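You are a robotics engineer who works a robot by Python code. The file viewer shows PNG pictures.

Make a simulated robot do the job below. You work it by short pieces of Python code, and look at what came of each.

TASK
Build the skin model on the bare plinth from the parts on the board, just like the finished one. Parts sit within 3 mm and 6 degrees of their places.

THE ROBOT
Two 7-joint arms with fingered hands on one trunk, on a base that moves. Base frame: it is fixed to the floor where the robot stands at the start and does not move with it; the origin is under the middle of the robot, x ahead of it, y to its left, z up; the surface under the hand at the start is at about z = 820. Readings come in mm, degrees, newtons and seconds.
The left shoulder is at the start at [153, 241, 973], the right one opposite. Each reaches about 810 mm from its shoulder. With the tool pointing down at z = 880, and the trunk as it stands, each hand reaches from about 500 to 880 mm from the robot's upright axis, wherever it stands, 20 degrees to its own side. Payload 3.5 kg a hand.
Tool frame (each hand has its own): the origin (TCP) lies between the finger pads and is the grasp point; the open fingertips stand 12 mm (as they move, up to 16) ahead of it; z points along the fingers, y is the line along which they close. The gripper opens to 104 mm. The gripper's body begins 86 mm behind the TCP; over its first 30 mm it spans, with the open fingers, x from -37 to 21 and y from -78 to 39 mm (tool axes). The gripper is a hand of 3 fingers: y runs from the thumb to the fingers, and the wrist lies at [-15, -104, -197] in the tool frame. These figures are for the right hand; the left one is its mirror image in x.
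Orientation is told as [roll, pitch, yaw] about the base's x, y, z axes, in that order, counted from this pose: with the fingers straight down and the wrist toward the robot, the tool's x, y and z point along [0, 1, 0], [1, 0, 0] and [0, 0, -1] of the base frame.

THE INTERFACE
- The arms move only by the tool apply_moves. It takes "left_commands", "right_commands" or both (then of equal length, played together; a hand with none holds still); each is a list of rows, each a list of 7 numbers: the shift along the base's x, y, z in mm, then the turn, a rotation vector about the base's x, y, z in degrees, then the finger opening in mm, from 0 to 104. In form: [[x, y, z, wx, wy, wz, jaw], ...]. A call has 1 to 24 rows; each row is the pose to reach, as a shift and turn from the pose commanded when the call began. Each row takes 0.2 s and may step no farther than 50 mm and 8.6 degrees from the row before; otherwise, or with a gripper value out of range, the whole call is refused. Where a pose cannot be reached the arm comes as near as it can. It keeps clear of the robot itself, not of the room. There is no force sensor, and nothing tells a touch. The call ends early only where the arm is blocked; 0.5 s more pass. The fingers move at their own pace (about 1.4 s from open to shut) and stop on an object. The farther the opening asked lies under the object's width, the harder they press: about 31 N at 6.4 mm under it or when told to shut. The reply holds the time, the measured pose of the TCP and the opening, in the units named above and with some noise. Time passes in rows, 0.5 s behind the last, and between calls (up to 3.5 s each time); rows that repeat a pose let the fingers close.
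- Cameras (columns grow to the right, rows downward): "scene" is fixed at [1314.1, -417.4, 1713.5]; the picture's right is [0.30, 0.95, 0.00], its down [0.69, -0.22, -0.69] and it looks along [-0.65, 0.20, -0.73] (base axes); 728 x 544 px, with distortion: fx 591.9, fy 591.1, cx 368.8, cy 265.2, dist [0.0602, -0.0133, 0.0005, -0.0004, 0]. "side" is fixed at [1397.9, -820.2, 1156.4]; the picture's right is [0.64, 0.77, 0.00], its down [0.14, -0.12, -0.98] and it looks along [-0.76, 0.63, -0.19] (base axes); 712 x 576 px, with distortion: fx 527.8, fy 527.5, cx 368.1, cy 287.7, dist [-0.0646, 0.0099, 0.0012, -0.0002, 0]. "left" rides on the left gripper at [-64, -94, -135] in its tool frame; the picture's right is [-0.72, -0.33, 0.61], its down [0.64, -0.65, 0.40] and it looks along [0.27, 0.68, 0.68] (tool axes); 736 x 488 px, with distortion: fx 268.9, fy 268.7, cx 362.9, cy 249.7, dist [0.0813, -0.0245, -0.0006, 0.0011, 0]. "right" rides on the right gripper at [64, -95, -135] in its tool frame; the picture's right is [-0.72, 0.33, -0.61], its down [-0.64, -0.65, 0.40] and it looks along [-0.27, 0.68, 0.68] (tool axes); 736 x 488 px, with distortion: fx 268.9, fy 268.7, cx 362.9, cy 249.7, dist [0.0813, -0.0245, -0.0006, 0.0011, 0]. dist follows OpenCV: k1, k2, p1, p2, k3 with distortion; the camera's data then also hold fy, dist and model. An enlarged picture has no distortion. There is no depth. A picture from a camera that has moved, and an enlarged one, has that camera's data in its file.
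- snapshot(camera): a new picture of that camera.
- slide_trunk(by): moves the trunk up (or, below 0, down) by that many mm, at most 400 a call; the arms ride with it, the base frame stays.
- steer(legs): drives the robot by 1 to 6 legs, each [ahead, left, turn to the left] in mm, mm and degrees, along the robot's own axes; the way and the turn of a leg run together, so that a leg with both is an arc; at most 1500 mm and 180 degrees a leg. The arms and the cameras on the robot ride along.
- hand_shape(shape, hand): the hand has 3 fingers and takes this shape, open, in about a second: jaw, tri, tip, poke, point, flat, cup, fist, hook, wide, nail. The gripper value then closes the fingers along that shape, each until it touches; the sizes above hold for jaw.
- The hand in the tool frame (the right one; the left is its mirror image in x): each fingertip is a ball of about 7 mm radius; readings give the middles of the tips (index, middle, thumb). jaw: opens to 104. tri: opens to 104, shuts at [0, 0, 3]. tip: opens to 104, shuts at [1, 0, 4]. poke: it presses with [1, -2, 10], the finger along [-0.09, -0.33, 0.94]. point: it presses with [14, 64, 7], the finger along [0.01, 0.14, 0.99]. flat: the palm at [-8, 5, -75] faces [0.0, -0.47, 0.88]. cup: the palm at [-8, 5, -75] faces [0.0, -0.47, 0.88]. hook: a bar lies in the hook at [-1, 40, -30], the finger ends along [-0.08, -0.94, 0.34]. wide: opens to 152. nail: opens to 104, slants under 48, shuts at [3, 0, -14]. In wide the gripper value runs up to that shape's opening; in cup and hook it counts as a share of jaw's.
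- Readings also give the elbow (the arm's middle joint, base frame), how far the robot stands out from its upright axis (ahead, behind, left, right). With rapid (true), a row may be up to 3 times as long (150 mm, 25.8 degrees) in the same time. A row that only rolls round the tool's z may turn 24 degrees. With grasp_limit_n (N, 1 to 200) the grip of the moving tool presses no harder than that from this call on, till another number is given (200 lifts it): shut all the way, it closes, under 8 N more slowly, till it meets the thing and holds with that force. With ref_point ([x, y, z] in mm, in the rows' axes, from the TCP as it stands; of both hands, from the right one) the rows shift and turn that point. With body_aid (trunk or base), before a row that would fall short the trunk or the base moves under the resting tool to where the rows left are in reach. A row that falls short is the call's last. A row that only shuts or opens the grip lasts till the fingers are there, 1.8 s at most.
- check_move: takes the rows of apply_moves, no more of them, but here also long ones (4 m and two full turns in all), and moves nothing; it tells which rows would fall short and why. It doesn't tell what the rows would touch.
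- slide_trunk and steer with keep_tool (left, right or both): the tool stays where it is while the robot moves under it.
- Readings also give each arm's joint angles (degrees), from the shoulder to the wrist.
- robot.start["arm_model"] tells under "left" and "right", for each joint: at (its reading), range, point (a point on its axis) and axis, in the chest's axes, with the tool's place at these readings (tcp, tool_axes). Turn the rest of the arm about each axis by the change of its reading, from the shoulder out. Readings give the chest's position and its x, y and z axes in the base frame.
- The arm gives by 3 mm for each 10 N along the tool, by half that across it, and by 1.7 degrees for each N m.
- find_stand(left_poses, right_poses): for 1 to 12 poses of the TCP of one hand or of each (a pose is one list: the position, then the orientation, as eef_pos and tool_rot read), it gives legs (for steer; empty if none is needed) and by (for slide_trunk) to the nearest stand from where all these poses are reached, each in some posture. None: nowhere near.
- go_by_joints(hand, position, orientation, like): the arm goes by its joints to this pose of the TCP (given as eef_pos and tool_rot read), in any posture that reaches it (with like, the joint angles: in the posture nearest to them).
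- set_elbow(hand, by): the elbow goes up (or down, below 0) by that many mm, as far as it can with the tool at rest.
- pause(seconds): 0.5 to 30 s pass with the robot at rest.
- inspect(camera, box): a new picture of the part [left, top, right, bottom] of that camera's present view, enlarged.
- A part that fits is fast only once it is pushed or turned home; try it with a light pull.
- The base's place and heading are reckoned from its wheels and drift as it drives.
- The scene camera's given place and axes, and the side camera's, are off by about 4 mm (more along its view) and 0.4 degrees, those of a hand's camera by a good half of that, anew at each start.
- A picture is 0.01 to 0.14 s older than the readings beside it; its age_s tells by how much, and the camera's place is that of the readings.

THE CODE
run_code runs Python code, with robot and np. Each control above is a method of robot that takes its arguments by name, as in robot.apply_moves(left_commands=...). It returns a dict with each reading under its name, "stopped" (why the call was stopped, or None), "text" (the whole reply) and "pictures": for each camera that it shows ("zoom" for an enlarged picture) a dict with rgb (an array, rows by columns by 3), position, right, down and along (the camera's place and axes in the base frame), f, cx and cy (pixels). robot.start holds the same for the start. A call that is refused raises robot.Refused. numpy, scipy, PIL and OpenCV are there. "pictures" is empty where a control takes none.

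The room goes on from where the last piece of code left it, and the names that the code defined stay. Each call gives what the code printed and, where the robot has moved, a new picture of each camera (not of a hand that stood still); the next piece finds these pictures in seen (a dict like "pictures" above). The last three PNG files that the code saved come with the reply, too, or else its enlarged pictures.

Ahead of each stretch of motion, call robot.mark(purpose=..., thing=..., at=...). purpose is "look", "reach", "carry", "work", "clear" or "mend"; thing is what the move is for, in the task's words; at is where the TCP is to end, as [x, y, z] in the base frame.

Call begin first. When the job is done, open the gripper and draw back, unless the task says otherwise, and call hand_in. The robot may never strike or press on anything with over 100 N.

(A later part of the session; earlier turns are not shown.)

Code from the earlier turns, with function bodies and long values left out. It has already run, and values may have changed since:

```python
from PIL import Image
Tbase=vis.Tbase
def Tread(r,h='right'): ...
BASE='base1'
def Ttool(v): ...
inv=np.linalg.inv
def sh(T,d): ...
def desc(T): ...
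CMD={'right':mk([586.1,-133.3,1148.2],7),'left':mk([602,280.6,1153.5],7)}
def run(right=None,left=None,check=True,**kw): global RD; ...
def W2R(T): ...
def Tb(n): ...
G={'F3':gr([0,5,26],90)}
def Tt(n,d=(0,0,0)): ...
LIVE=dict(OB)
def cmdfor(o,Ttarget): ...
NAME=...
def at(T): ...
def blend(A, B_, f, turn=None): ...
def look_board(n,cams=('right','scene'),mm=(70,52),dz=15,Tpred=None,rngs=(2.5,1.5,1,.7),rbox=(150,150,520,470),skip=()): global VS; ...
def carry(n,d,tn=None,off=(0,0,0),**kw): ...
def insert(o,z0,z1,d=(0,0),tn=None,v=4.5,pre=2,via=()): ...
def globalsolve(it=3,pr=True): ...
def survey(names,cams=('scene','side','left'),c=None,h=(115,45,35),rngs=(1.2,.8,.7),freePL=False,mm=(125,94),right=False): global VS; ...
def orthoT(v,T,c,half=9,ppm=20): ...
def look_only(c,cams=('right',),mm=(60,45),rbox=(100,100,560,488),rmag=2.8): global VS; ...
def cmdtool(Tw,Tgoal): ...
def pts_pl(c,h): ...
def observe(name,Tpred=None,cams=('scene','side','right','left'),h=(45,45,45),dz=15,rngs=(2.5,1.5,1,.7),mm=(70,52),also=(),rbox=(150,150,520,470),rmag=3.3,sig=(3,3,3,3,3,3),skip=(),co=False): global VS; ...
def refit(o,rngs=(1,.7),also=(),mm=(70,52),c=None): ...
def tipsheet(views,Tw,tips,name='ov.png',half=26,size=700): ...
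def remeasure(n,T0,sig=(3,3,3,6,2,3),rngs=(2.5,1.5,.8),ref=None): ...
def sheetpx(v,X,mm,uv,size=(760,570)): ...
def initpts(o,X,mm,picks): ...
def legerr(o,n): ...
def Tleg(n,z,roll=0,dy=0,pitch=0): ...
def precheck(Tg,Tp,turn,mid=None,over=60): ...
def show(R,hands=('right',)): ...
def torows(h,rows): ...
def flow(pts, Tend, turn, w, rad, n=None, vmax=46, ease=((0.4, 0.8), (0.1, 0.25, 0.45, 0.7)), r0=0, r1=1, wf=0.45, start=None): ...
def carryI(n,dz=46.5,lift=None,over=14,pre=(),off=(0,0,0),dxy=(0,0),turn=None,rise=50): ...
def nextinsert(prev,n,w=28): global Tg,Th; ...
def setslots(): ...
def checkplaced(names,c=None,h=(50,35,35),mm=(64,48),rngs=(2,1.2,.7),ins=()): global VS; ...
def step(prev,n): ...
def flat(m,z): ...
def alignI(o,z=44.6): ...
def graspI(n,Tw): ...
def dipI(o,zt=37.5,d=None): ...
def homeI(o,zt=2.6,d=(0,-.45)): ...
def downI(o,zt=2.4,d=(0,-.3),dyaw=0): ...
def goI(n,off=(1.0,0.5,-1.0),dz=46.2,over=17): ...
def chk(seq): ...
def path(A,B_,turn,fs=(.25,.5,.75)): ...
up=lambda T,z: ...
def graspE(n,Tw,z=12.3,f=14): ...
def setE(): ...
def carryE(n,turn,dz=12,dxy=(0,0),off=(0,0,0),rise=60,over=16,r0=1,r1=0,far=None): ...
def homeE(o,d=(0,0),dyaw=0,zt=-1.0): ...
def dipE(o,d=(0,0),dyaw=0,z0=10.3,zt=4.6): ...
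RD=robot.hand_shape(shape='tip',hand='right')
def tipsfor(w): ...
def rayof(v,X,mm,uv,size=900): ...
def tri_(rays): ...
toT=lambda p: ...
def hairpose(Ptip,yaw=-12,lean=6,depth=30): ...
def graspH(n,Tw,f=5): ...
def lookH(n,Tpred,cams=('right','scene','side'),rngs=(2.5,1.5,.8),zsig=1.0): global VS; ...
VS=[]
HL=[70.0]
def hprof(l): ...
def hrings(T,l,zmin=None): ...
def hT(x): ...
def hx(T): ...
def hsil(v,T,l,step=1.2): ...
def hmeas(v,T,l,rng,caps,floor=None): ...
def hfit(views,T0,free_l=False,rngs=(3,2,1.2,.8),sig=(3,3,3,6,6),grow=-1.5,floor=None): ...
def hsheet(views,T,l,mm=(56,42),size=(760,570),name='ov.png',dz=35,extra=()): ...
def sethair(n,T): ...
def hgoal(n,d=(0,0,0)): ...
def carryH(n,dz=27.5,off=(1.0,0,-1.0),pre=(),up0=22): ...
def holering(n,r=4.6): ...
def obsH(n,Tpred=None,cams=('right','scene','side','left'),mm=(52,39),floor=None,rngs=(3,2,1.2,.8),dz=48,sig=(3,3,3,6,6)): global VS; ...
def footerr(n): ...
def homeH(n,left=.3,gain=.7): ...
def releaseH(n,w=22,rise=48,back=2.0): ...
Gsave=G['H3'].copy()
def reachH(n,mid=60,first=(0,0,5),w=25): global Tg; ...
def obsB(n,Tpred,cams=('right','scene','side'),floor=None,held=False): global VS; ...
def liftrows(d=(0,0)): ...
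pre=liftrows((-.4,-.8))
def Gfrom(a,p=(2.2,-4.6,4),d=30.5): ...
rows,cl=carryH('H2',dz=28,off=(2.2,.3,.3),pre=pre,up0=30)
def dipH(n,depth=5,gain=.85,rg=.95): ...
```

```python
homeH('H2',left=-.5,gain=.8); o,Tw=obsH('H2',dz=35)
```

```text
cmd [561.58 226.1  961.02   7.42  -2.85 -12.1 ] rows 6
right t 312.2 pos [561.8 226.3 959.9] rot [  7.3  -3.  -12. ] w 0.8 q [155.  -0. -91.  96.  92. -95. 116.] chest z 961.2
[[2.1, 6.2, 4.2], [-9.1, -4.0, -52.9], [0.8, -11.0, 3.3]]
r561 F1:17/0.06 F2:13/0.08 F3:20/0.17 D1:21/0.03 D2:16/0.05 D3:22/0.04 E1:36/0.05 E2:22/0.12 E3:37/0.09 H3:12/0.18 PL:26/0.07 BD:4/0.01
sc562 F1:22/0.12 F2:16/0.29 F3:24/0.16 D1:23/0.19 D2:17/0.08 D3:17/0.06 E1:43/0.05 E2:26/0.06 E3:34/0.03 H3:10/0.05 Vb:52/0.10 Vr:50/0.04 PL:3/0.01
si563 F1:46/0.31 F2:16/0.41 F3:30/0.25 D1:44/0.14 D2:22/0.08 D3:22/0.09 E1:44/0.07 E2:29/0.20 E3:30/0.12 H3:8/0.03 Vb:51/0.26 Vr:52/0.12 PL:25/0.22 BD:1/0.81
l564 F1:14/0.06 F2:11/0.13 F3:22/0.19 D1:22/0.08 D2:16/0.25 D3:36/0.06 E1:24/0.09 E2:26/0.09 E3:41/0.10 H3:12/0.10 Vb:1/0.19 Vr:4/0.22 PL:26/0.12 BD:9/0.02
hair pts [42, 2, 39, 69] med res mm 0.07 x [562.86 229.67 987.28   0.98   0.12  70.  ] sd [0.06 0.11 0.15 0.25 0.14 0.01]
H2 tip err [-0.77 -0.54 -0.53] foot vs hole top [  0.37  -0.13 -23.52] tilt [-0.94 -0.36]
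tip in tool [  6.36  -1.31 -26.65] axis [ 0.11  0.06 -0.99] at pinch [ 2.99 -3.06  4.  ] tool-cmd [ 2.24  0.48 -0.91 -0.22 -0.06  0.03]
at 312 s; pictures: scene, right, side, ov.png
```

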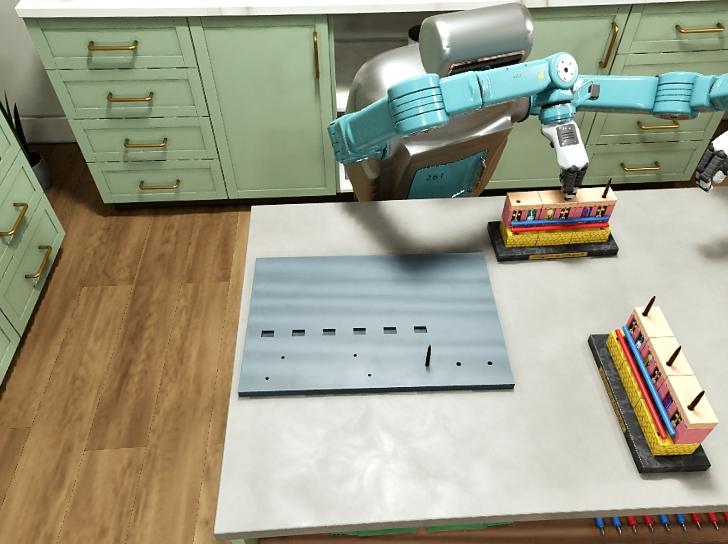

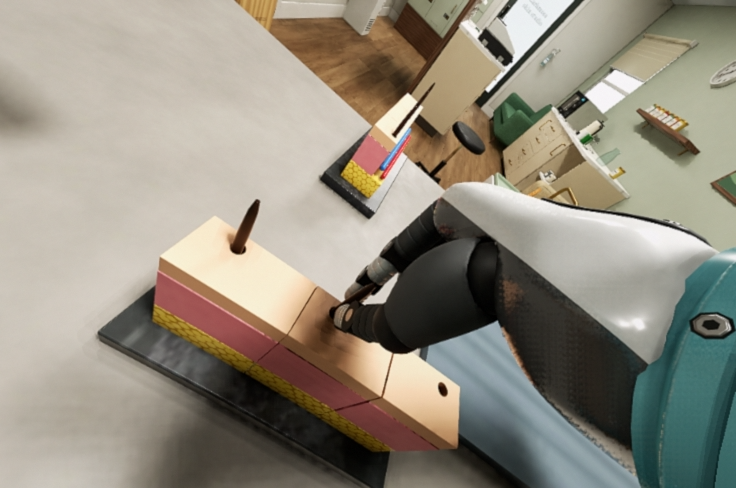

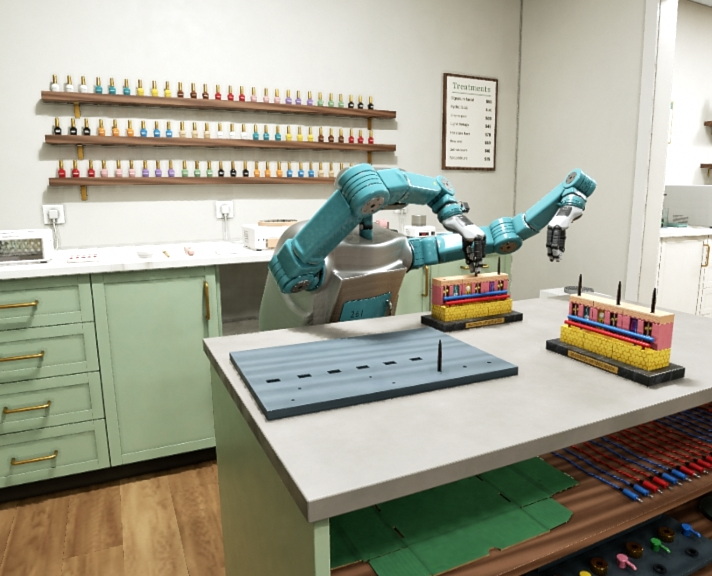

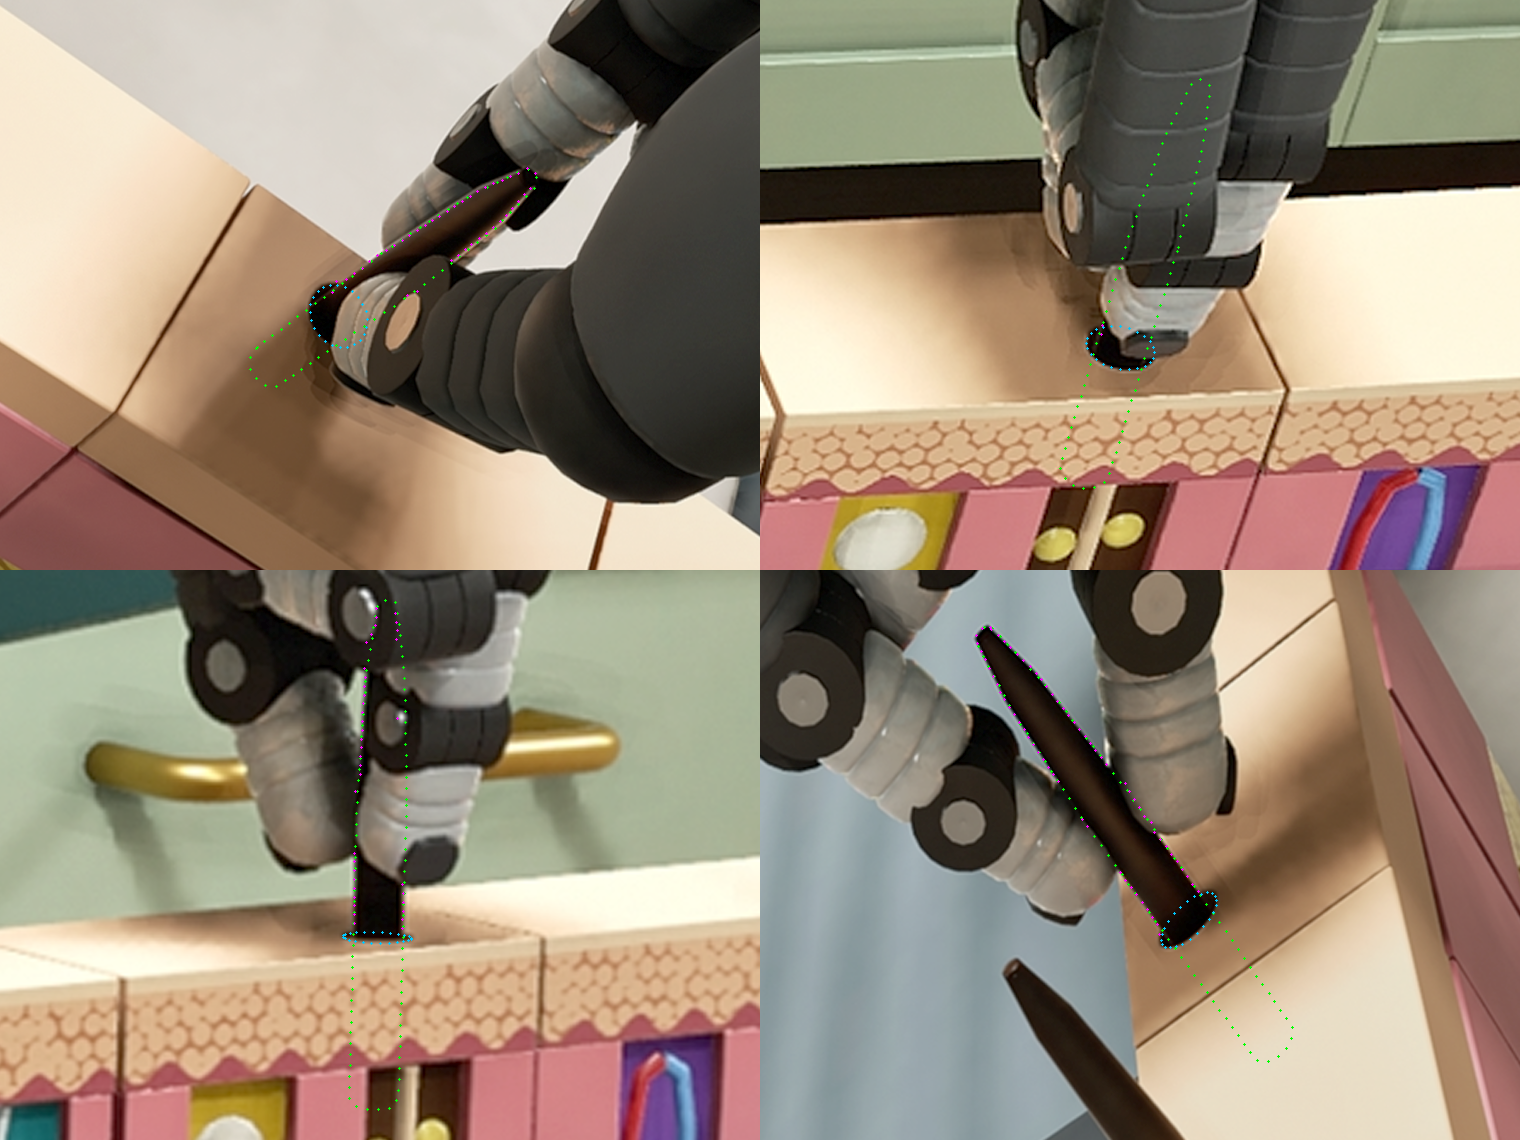

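```python
Gsave2=G['H2'].copy(); releaseH('H2',back=1.2); o,Tw=obsH('H2',Tpred=LIVE['H2'].T(),dz=25)
```

```text
cmd [ 560.41  226.36 1009.02    7.42   -2.85  -12.1 ] rows 5
right t 314.9 pos [ 561.9  226.5 1007.9] rot [  7.2  -2.8 -11.9] w 22.8 q [159.  -1. -88.  90.  96. -98. 109.] chest z 960.5
[[1.1, 17.3, 4.8], [-8.4, -3.9, -47.4], [0.2, -18.8, 3.7]]
r567 F1:16/0.04 F2:13/0.18 F3:20/0.17 D1:22/0.16 D2:16/0.09 D3:22/0.04 E1:34/0.04 E2:27/0.10 E3:37/0.08 H3:12/0.16 PL:26/0.03 BD:5/0.06
sc568 F1:19/0.13 F2:16/0.30 F3:24/0.16 D1:19/0.19 D2:17/0.07 D3:17/0.06 E1:41/0.04 E2:32/0.05 E3:37/0.03 H3:10/0.05 Vb:52/0.10 Vr:50/0.04 PL:3/0.00
si569 F1:46/0.26 F2:16/0.39 F3:29/0.22 D1:45/0.13 D2:22/0.06 D3:22/0.09 E1:44/0.05 E2:29/0.11 E3:31/0.13 H3:8/0.04 Vb:51/0.24 Vr:52/0.12 PL:25/0.17 BD:1/0.79
l570 F1:14/0.07 F2:11/0.12 F3:23/0.19 D1:22/0.10 D2:16/0.30 D3:36/0.11 E1:40/0.07 E2:28/0.09 E3:41/0.10 H3:12/0.11 Vb:1/0.20 Vr:4/0.23 PL:24/0.12 BD:26/0.08
hair pts [45, 63, 78, 79] med res mm 0.07 x [562.82 230.72 986.81   0.32   0.39  70.  ] sd [0.06 0.08 0.11 0.19 0.13 0.01]
H2 tip err [ 0.25 -0.27 -1.01] foot vs hole top [  0.53   0.29 -24.  ] tilt [-0.24 -0.48]
tip in tool [ 1.69 -2.51 20.11] axis [ 0.12  0.06 -0.99] at pinch [ 3.66 -1.57  4.  ] tool-cmd [ 1.98  0.33 -2.41 -0.22 -0.02  0.1 ]
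at 315 s; pictures: scene, right, side, ov.png
```

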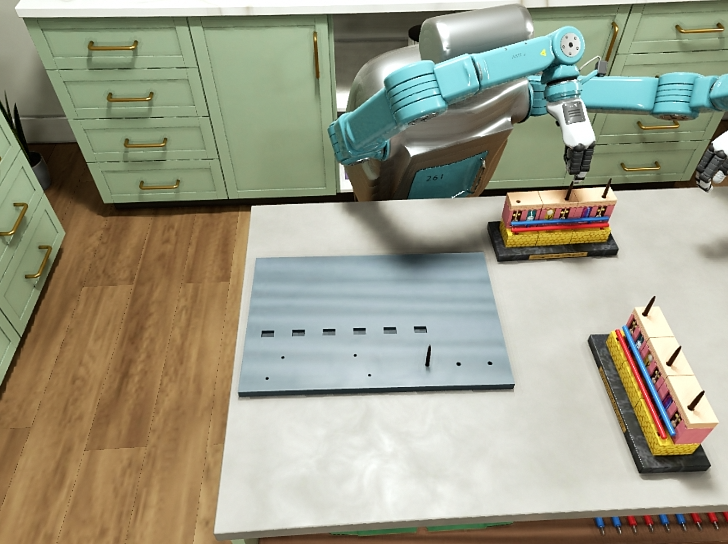

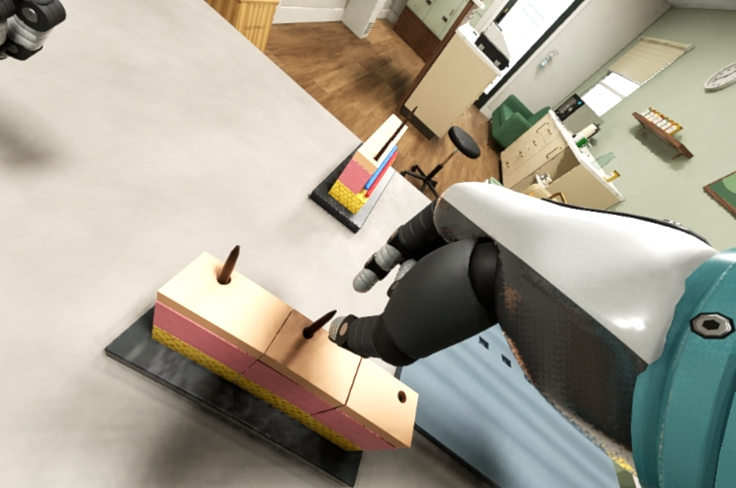

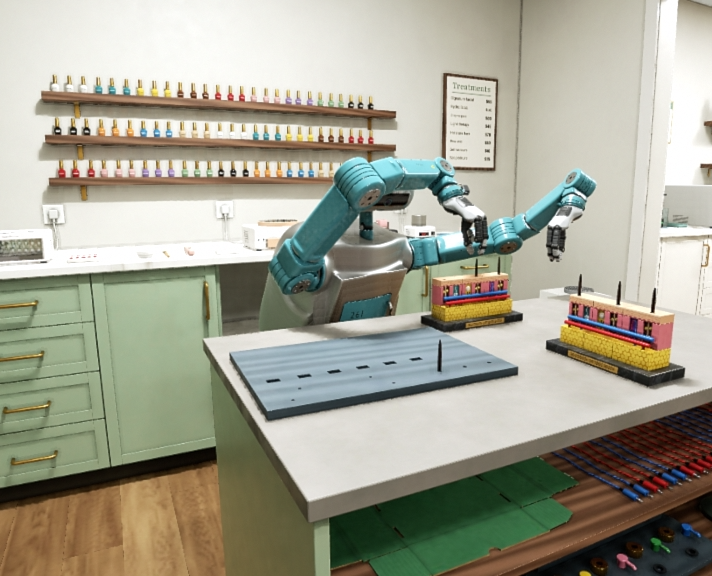

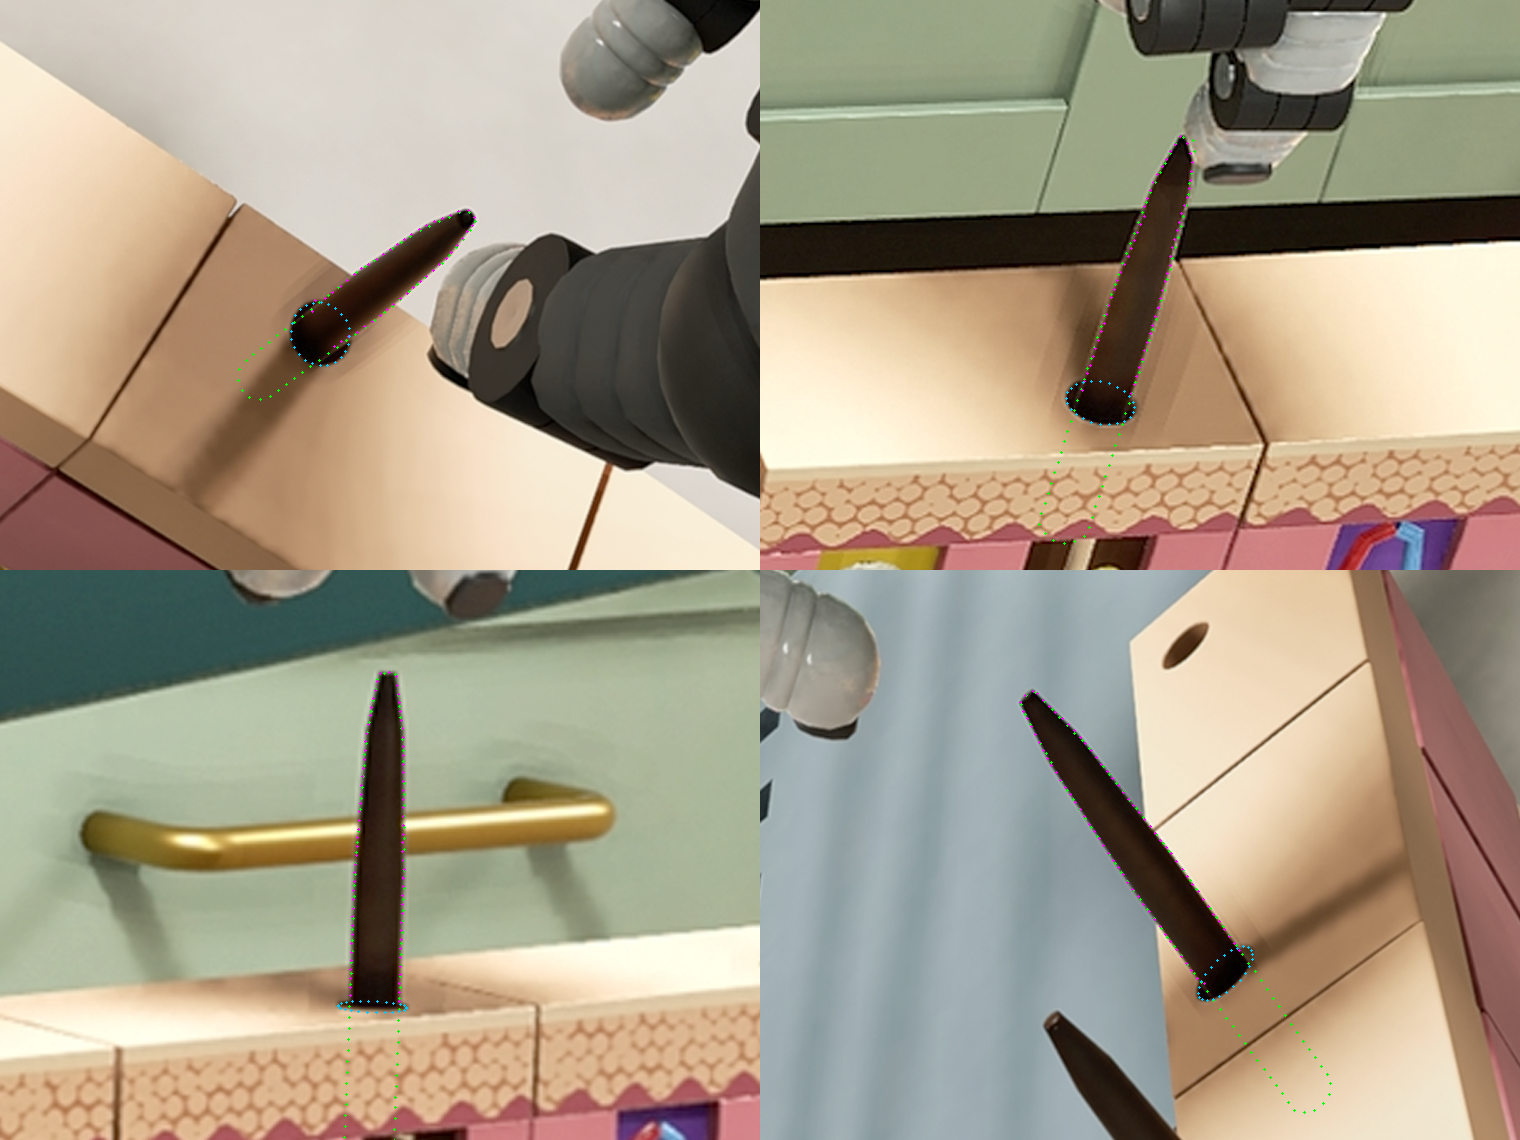

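```python
PINCH=np.array([1.7,-3.3,3.2])
reachH('H1',first=(0,0,4)); print(RD['right_fingertips'])
c=Tb('H1')[:3,3]-[0,0,25]; Tw=look_only(c,('right','side'))
Hh=inv(Tw)@Tb('H1'); print('tip in tool',Hh[:3,3],'at pinch',Hh[:3,3]+Hh[:3,2]*(3.2-Hh[2,3])/Hh[2,2])
```

```text
clearance [('hand-H1', 4.9, 13), ('hand-H2', 21.3, 1), ('hand-BD', 28.2, 14), ('hand-E2', 57.0, 1)]
[[ 732.72  -57.1   960.64]
 [ 756.06  -95.5   951.98]
 [ 779.2  -133.56  941.91]
 [ 786.89 -146.21  915.44]
 [ 786.89 -146.21  894.85]
 [ 786.89 -146.21  882.03]
 [ 786.89 -146.21  876.54]]
cmd [ 786.89 -146.21  876.54    6.      0.    -12.  ] rows 14
right t 318.0 pos [ 788.8 -145.1  876. ] rot [  5.9   0.2 -11.7] w 24.0 q [ 136.   55. -100.   93.   75.  -73.   61.] chest z 966.7
[[-0.3, 19.8, 3.8], [-8.4, -3.9, -47.4], [-0.1, -20.0, 3.1]]
coarse (array([ 3., -1.]), np.float64(3.1253032027734067))
r572 H1:10/0.04 BD:22/0.01
si573 H1:12/0.03 PL:19/0.32 BD:29/0.08
noise [-0.89  0.44  0.95  0.01  0.    0.04] tool-cmd [ 1.96  1.41  0.06 -0.11  0.19  0.25]
tip in tool [  2.2   -4.99 -18.79] at pinch [-0.08 -4.94  3.2 ]
at 318 s; pictures: scene, right, side, ov.png
```

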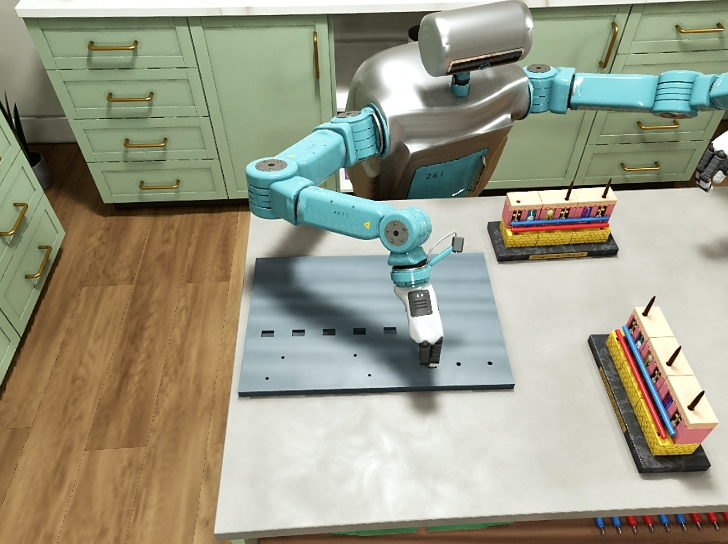

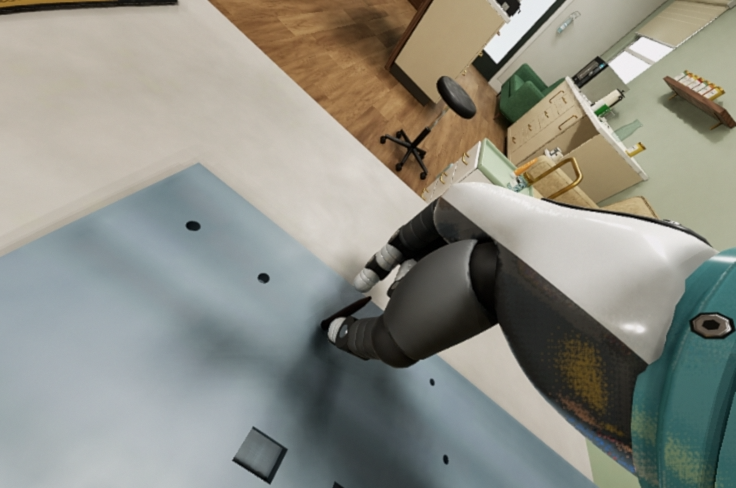

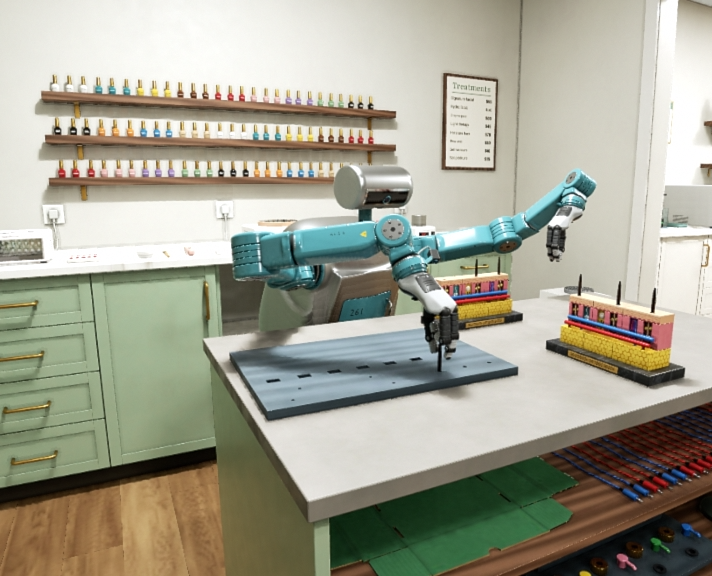

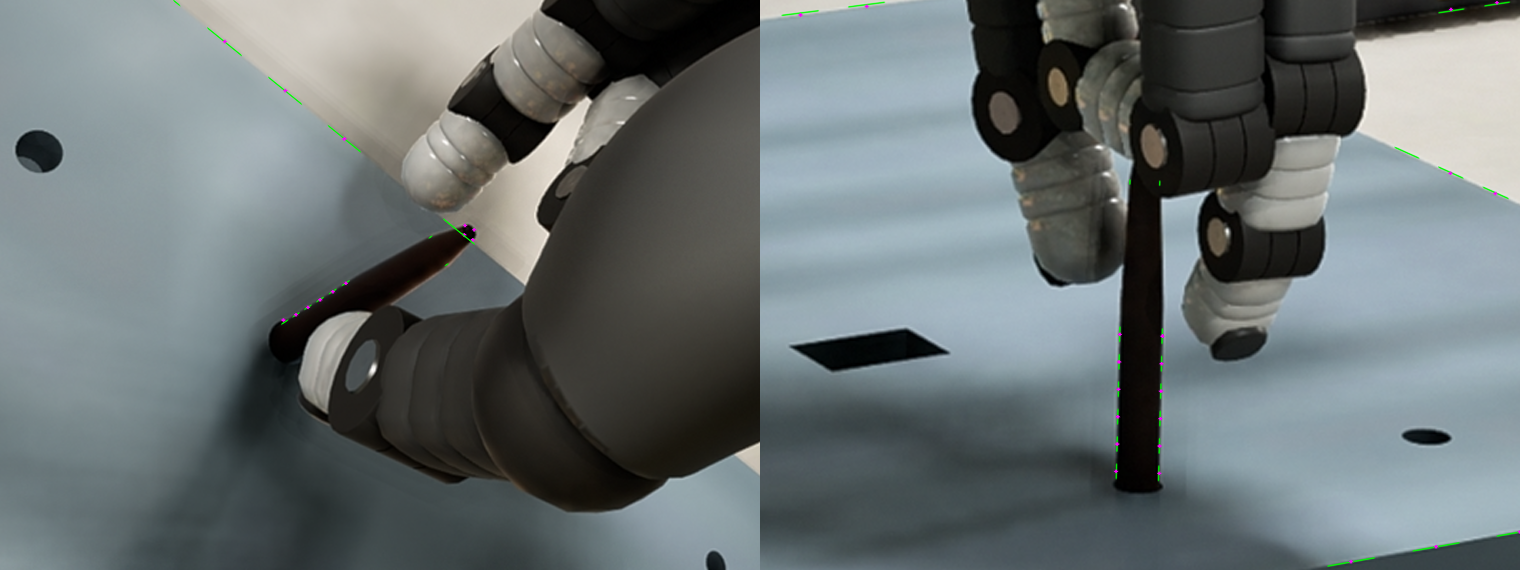

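```python
graspH('H1',Tw)
T0=np.eye(4); T0[:3,3]=Tb('H1')[:3,3]; o,Tw=obsB('H1',T0,floor=838.5)
```

```text
cmd [ 785.43 -147.19  868.47    6.12   -0.19  -12.25] rows 4
right t 320.3 pos [ 788.7 -146.7  868.9] rot [  5.9   0.2 -12.2] w 4.6 q [ 135.   56. -101.   94.   74.  -72.   62.] chest z 966.7
[[1.0, 9.1, 3.3], [-9.7, -3.0, -49.7], [0.1, -7.5, 3.5]]
r575 BD:22/0.01
sc576 BD:12/0.00
si577 PL:10/0.26 BD:28/0.06
hair pts [15, 0, 26] med res mm 0.38 x [ 777.63 -136.97  895.55   -5.58   -8.61   70.  ] sd [0.65 0.57 0.97 1.46 1.43 0.01]
vs board pose [-7.14  7.17 -0.07] tip in tool [  9.75 -13.75 -26.53] axis [ 0.16 -0.17 -0.97] at pinch [ 4.64 -8.43  4.  ] tool-cmd [ 3.37  1.07 -0.43 -0.25  0.37 -0.05]
at 320 s; pictures: scene, right, side, ov.png
```

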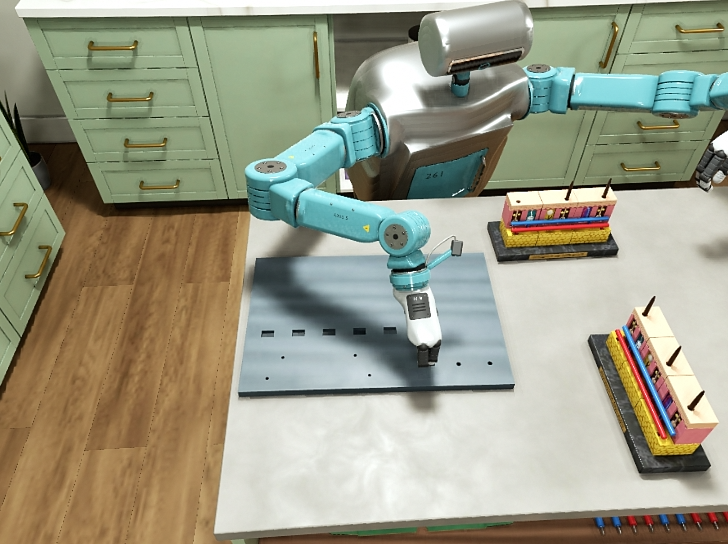

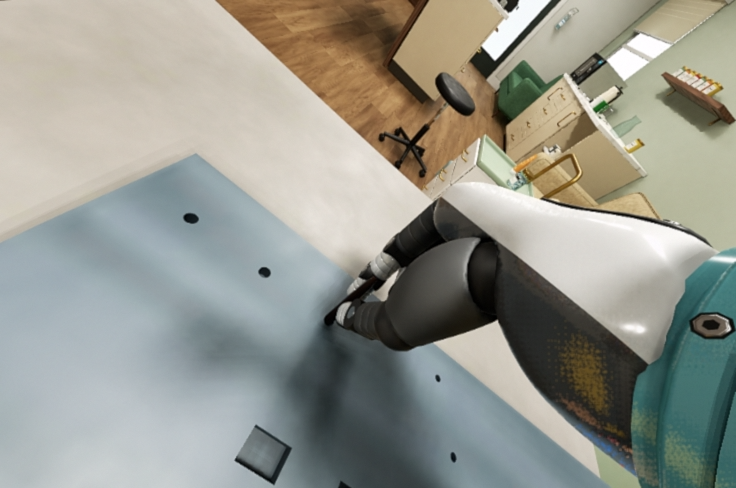

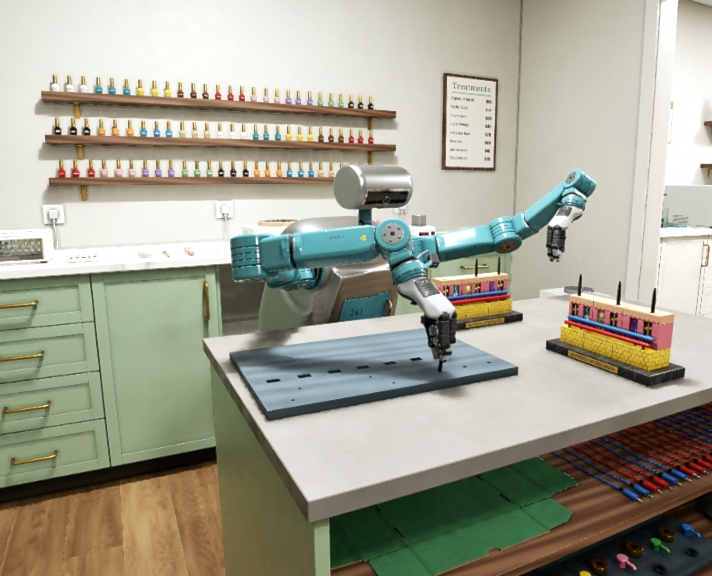

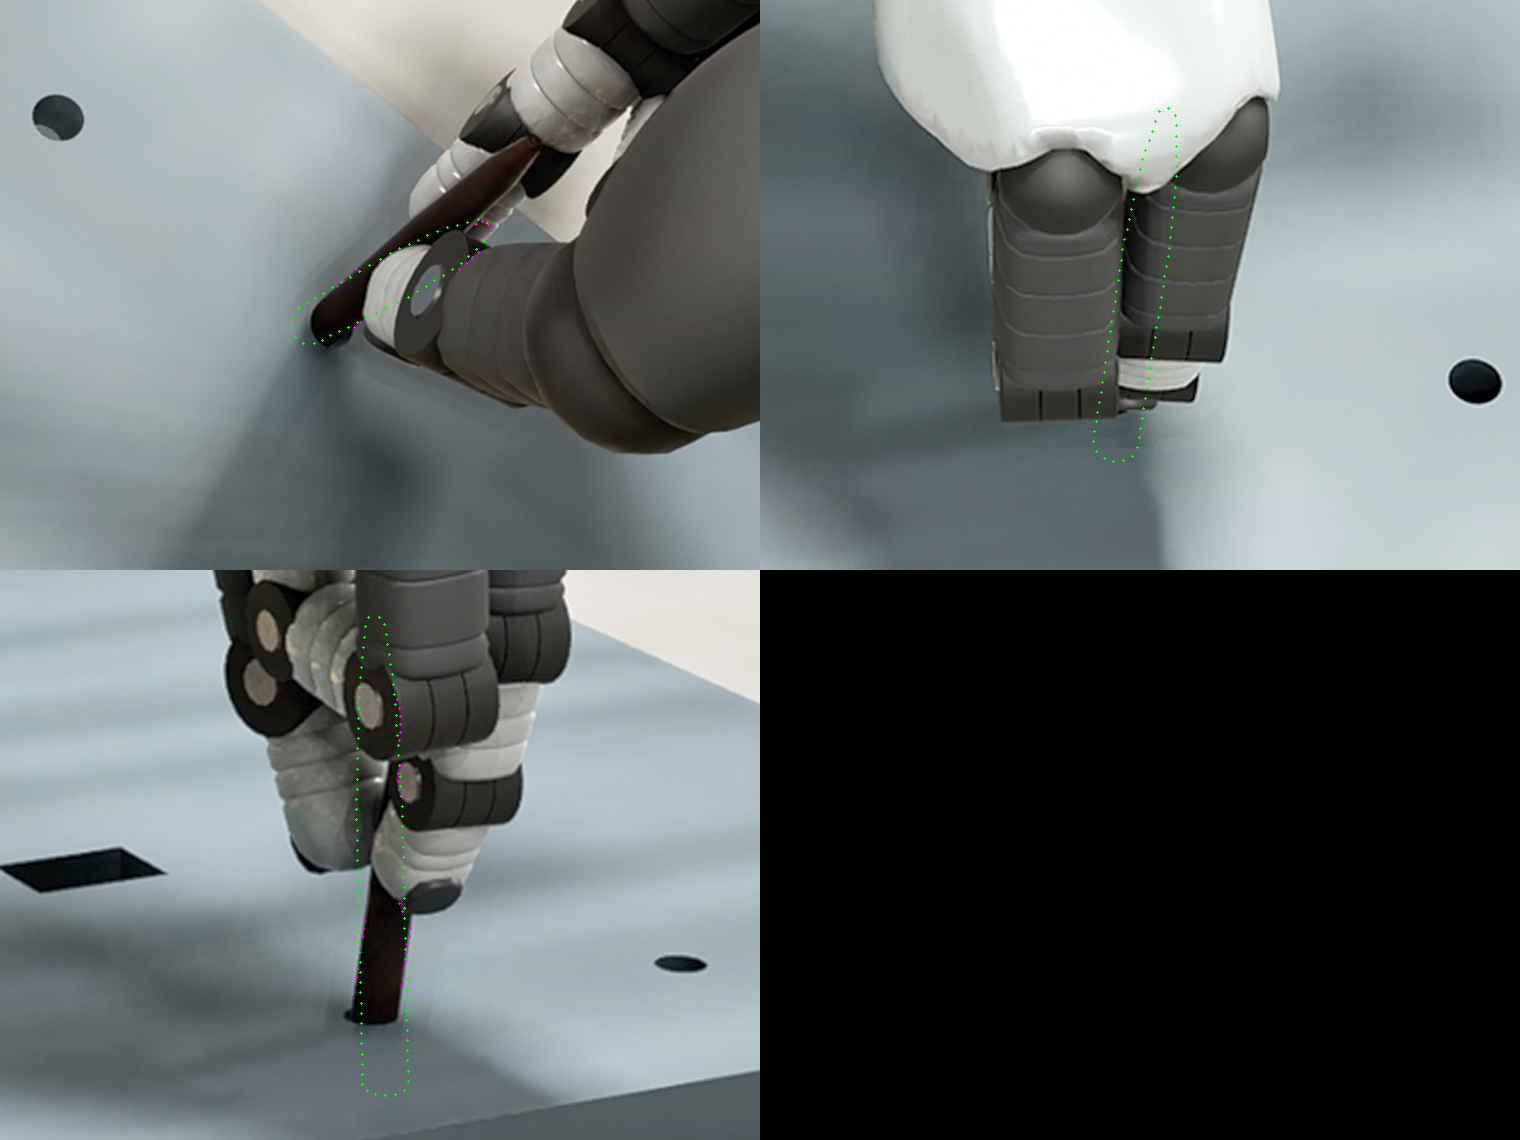

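```python
Tw=Ttool(VS[0]); pin=(Tw@np.array([1.5,.3,3.4,1]))[:3]; hole=Tb('H1')[:3,3]-[0,0,58]+[.7,0,0]; a=pin-hole; a/=np.linalg.norm(a)
T0=np.eye(4); T0[:3,2]=a; T0[:3,3]=hole+a*58; T0=hT(hx(T0)); print(hx(T0))
Th,l=hfit(VS,T0,floor=838.5,sig=(2,2,.6,3,3),rngs=(2,1.2,.8),grow=-2); hsheet(VS,Th,l); Hh=inv(Tw)@Th
print('vs board pose',Th[:3,3]-Tb('H1')[:3,3],'tip in tool',Hh[:3,3],'axis',Hh[:3,2],'at pinch',Hh[:3,3]+Hh[:3,2]*(4-Hh[2,3])/Hh[2,2]); print('pinch off upright',pin-Tb('H1')[:3,3])
```

```text
[ 795.31 -145.92  894.74    1.76    9.77]
hair pts [53, 0, 34] med res mm 0.07 x [ 793.11 -142.45  895.56    0.04    8.69   70.  ] sd [0.35 0.29 0.46 0.48 0.58 0.01]
vs board pose [ 8.34  1.69 -0.05] tip in tool [  7.73   2.54 -26.8 ] axis [ 0.13  0.15 -0.98] at pinch [ 3.56 -2.01  4.  ]
pinch off upright [  5.4   -0.84 -30.72]
at 320 s; pictures: ov.png
```

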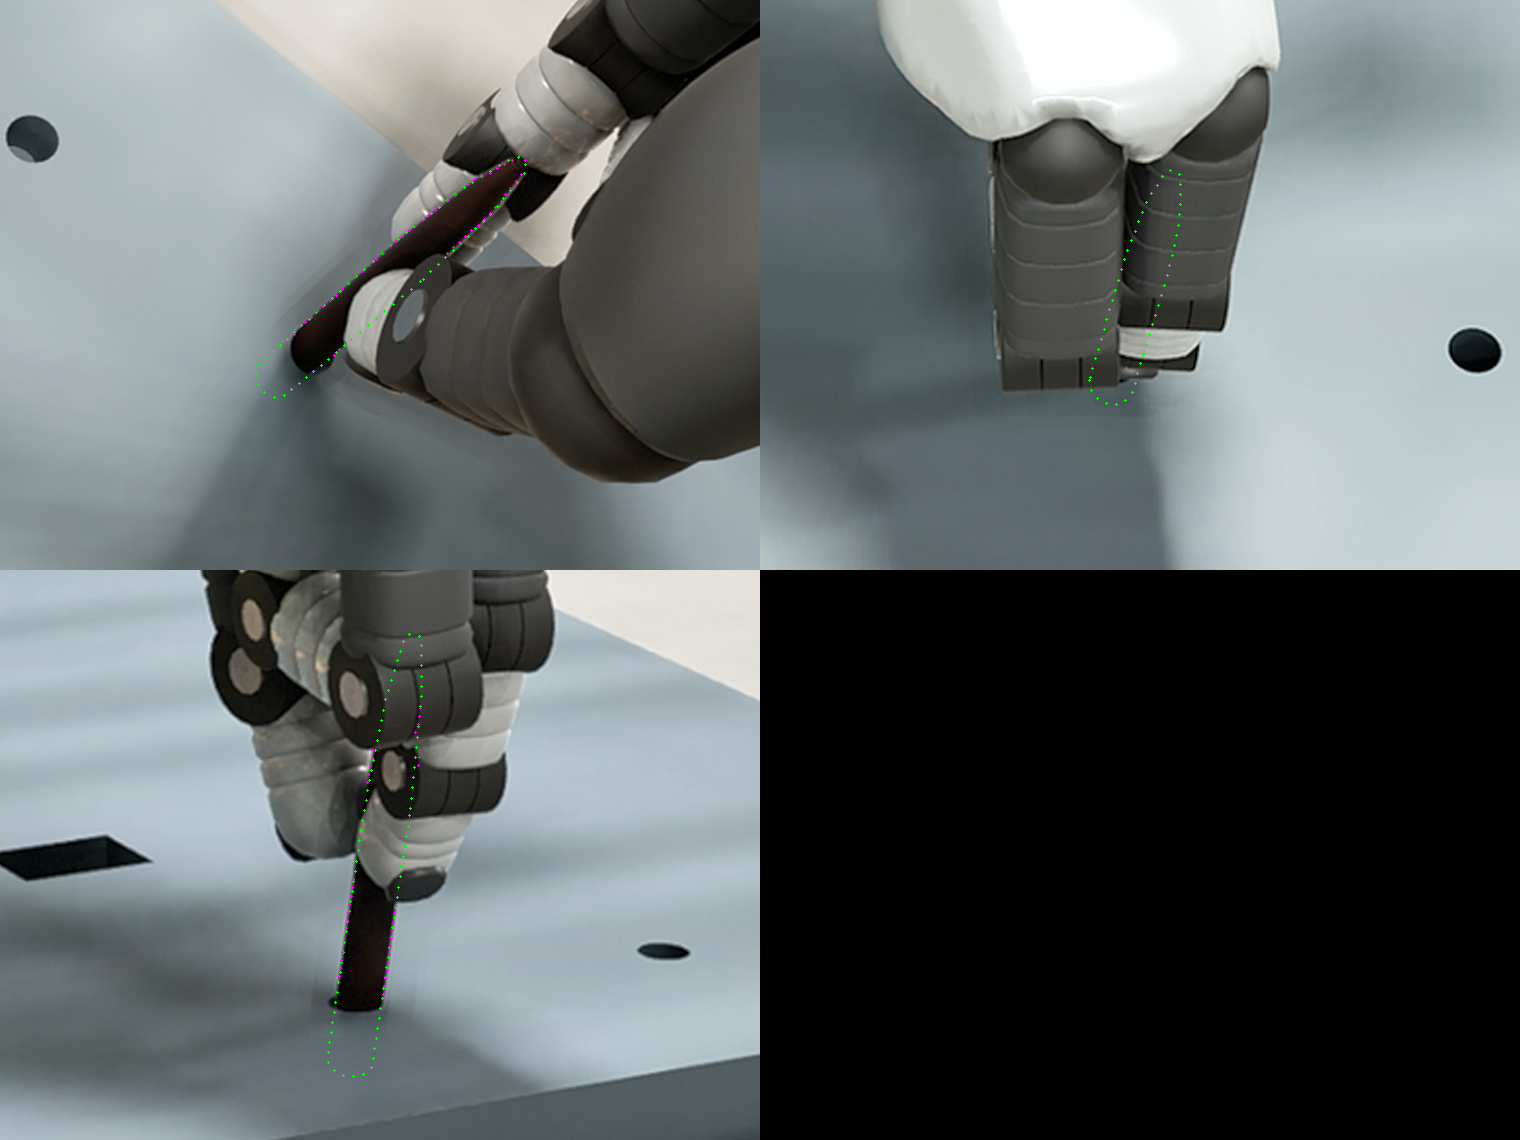

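```python
o=sethair('H1',Th); C=CMD['right'].copy(); d=Tbase(BASE)[:3,:3].T@np.array([-5.2,-.8,0])
robot.mark(purpose='carry',thing=NAME['H1'],at=at(hairpose(W2R(Tt('HS1'))[:3,3])))
rows=[(sh(C,d*a+[0,0,z]),0) for a,z in((.5,0),(.92,.6),(1,3.5),(1,9),(1,17),(1,28),(1,38))]
run(rows); print(RD['right_fingertips'])
G['H1']=Gfrom((.13,.05,-.99),(3,-2.3,4)); o,Tw=obsB('H1',Tbase(BASE)@Tread(RD,'right')@inv(G['H1']))
```

```text
cmd [ 780.23 -147.99  906.47    6.12   -0.19  -12.25] rows 7
right t 322.3 pos [ 778.8 -147.4  906.1] rot [  6.   -0.4 -12.2] w 2.3 q [138.  56. -98.  94.  76. -77.  60.] chest z 966.7
[[1.0, 7.9, 3.9], [-7.5, -3.2, -55.0], [0.9, -7.5, 3.4]]
r581 BD:26/0.01
sc582 BD:12/0.00
si583 PL:33/0.40 BD:28/0.07
hair pts [46, 9, 58] med res mm 0.10 x [ 779.17 -140.48  933.78   -2.64    0.51   70.  ] sd [0.68 0.59 0.13 0.52 0.6  0.01]
vs board pose [-5.61  3.67 38.17] tip in tool [  9.98  -3.18 -27.49] axis [ 0.15  0.01 -0.99] at pinch [ 5.19 -3.38  4.  ] tool-cmd [ 0.06  0.48 -1.12 -0.17 -0.21 -0.04]
at 322 s; pictures: scene, right, side, ov.png
```

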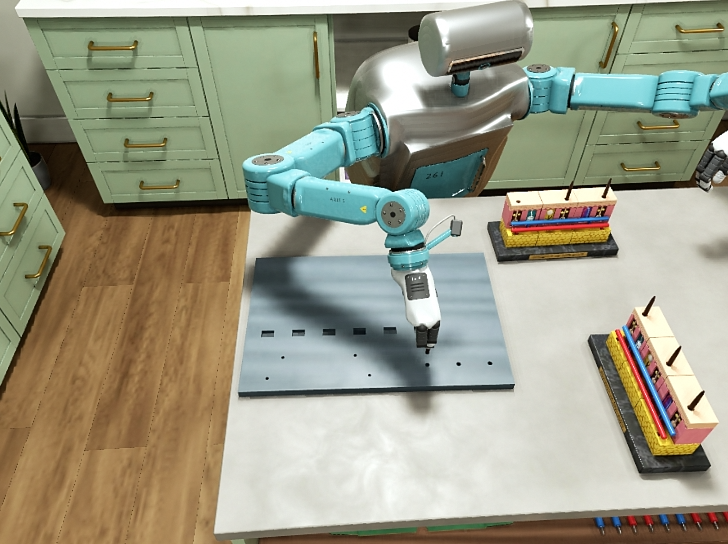

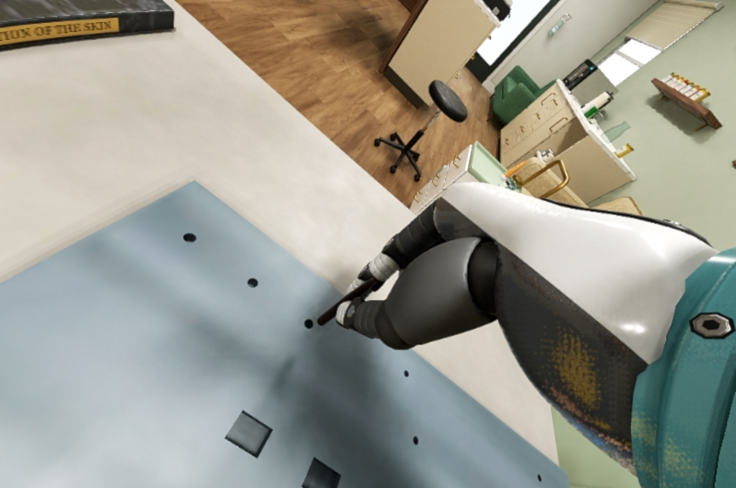

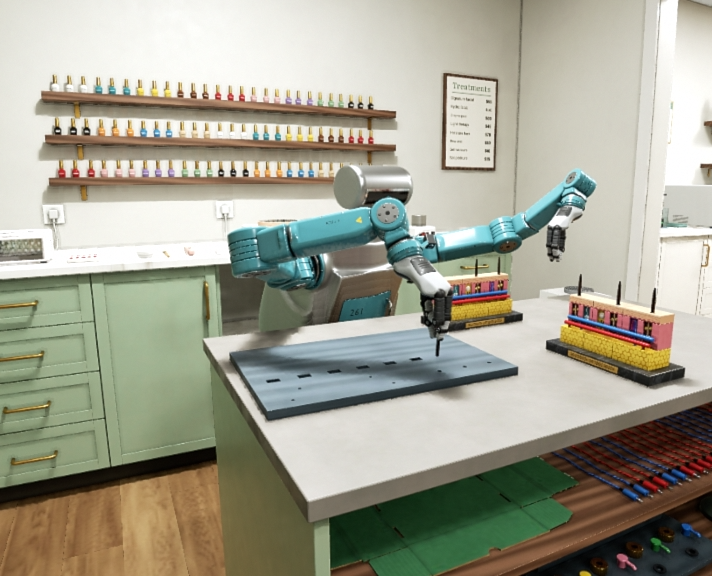

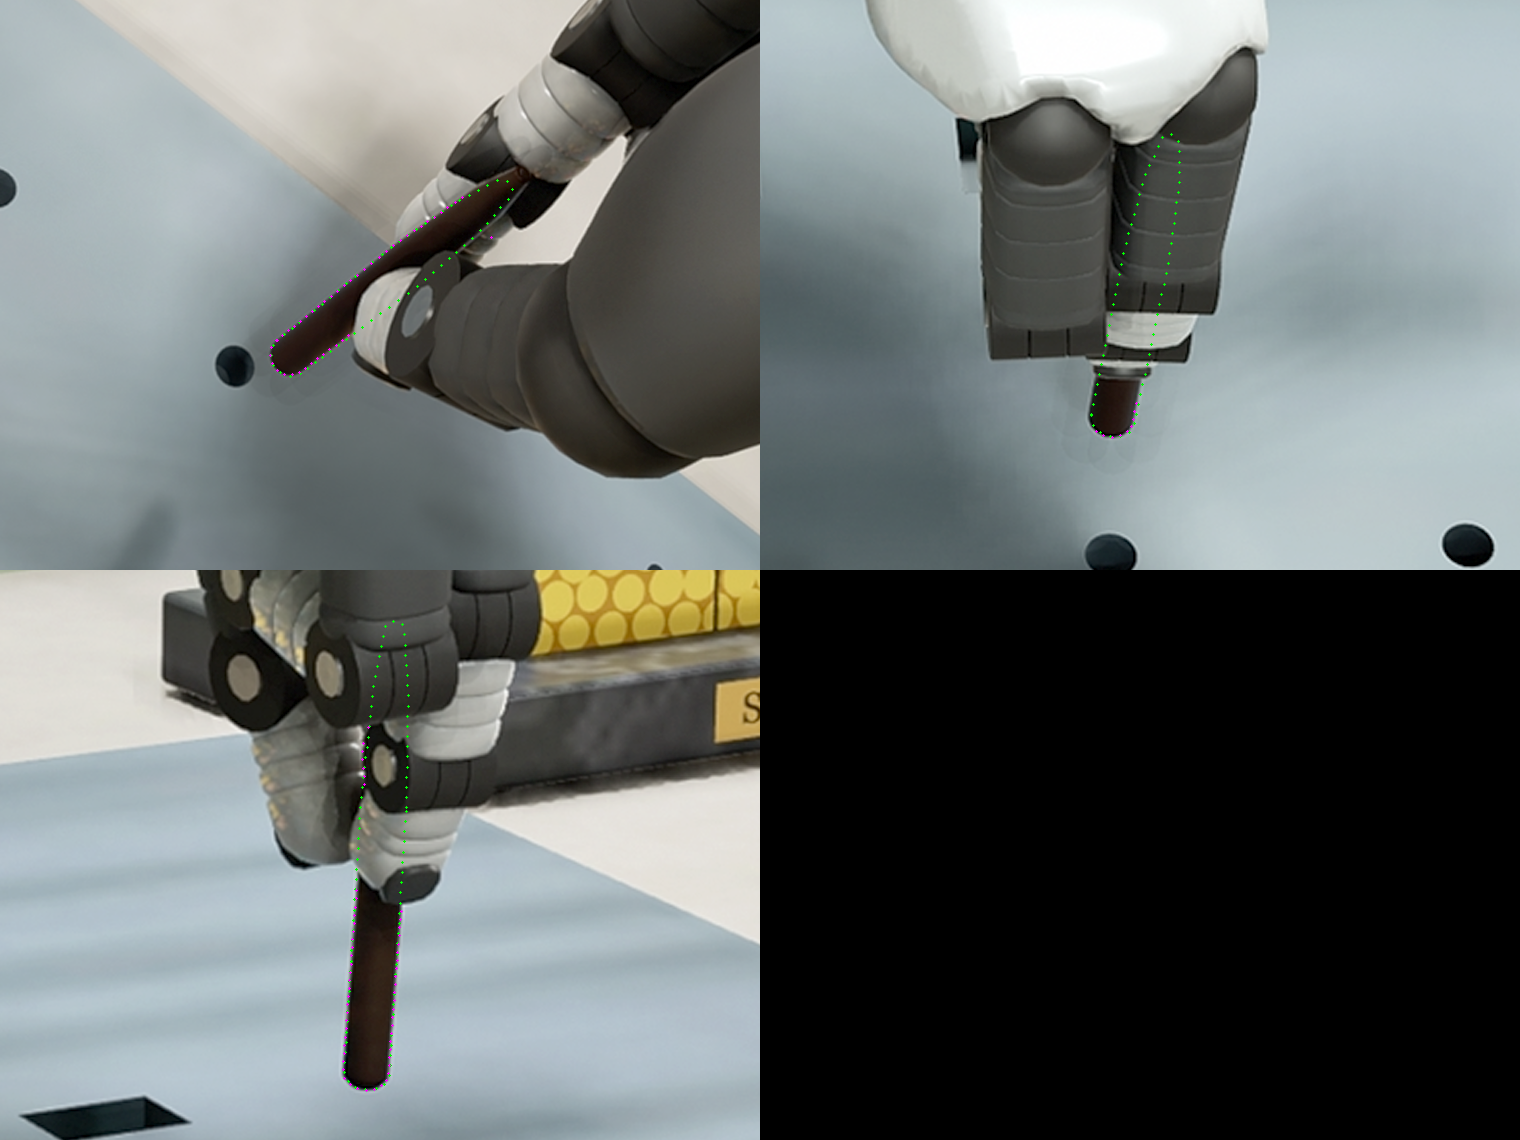

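```python
Tw=Ttool(VS[0]); G['H1']=Gfrom((.12,.09,-.99),(3.2,-1.2,4)); T0=hT(hx(Tw@inv(G['H1'])))
Th,l=hfit(VS,T0,sig=(3,3,1,5,5),rngs=(2.5,1.5,1,.8),grow=-2); Hh=inv(Tw)@Th
print('tip in tool',Hh[:3,3],'axis',Hh[:3,2],'at pinch',Hh[:3,3]+Hh[:3,2]*(4-Hh[2,3])/Hh[2,2]); hsheet(VS,Th,l,mm=(44,33),dz=33)
p=robot.inspect(camera='right',box=[300,255,410,345])['pictures']['zoom']; im=(255*(p['rgb']/255.)**.7).astype(np.uint8); Image.fromarray(im).resize((1100,900),Image.BICUBIC).save('r.png')
```

```text
hair pts [68, 9, 57] med res mm 0.09 x [ 782.04 -142.5   933.78   -0.91    3.08   70.  ] sd [0.32 0.24 0.13 0.23 0.31 0.01]
tip in tool [  8.62   0.06 -27.6 ] axis [ 0.13  0.06 -0.99] at pinch [ 4.46 -1.74  4.  ]
at 322 s; pictures: ov.png, r.png
```

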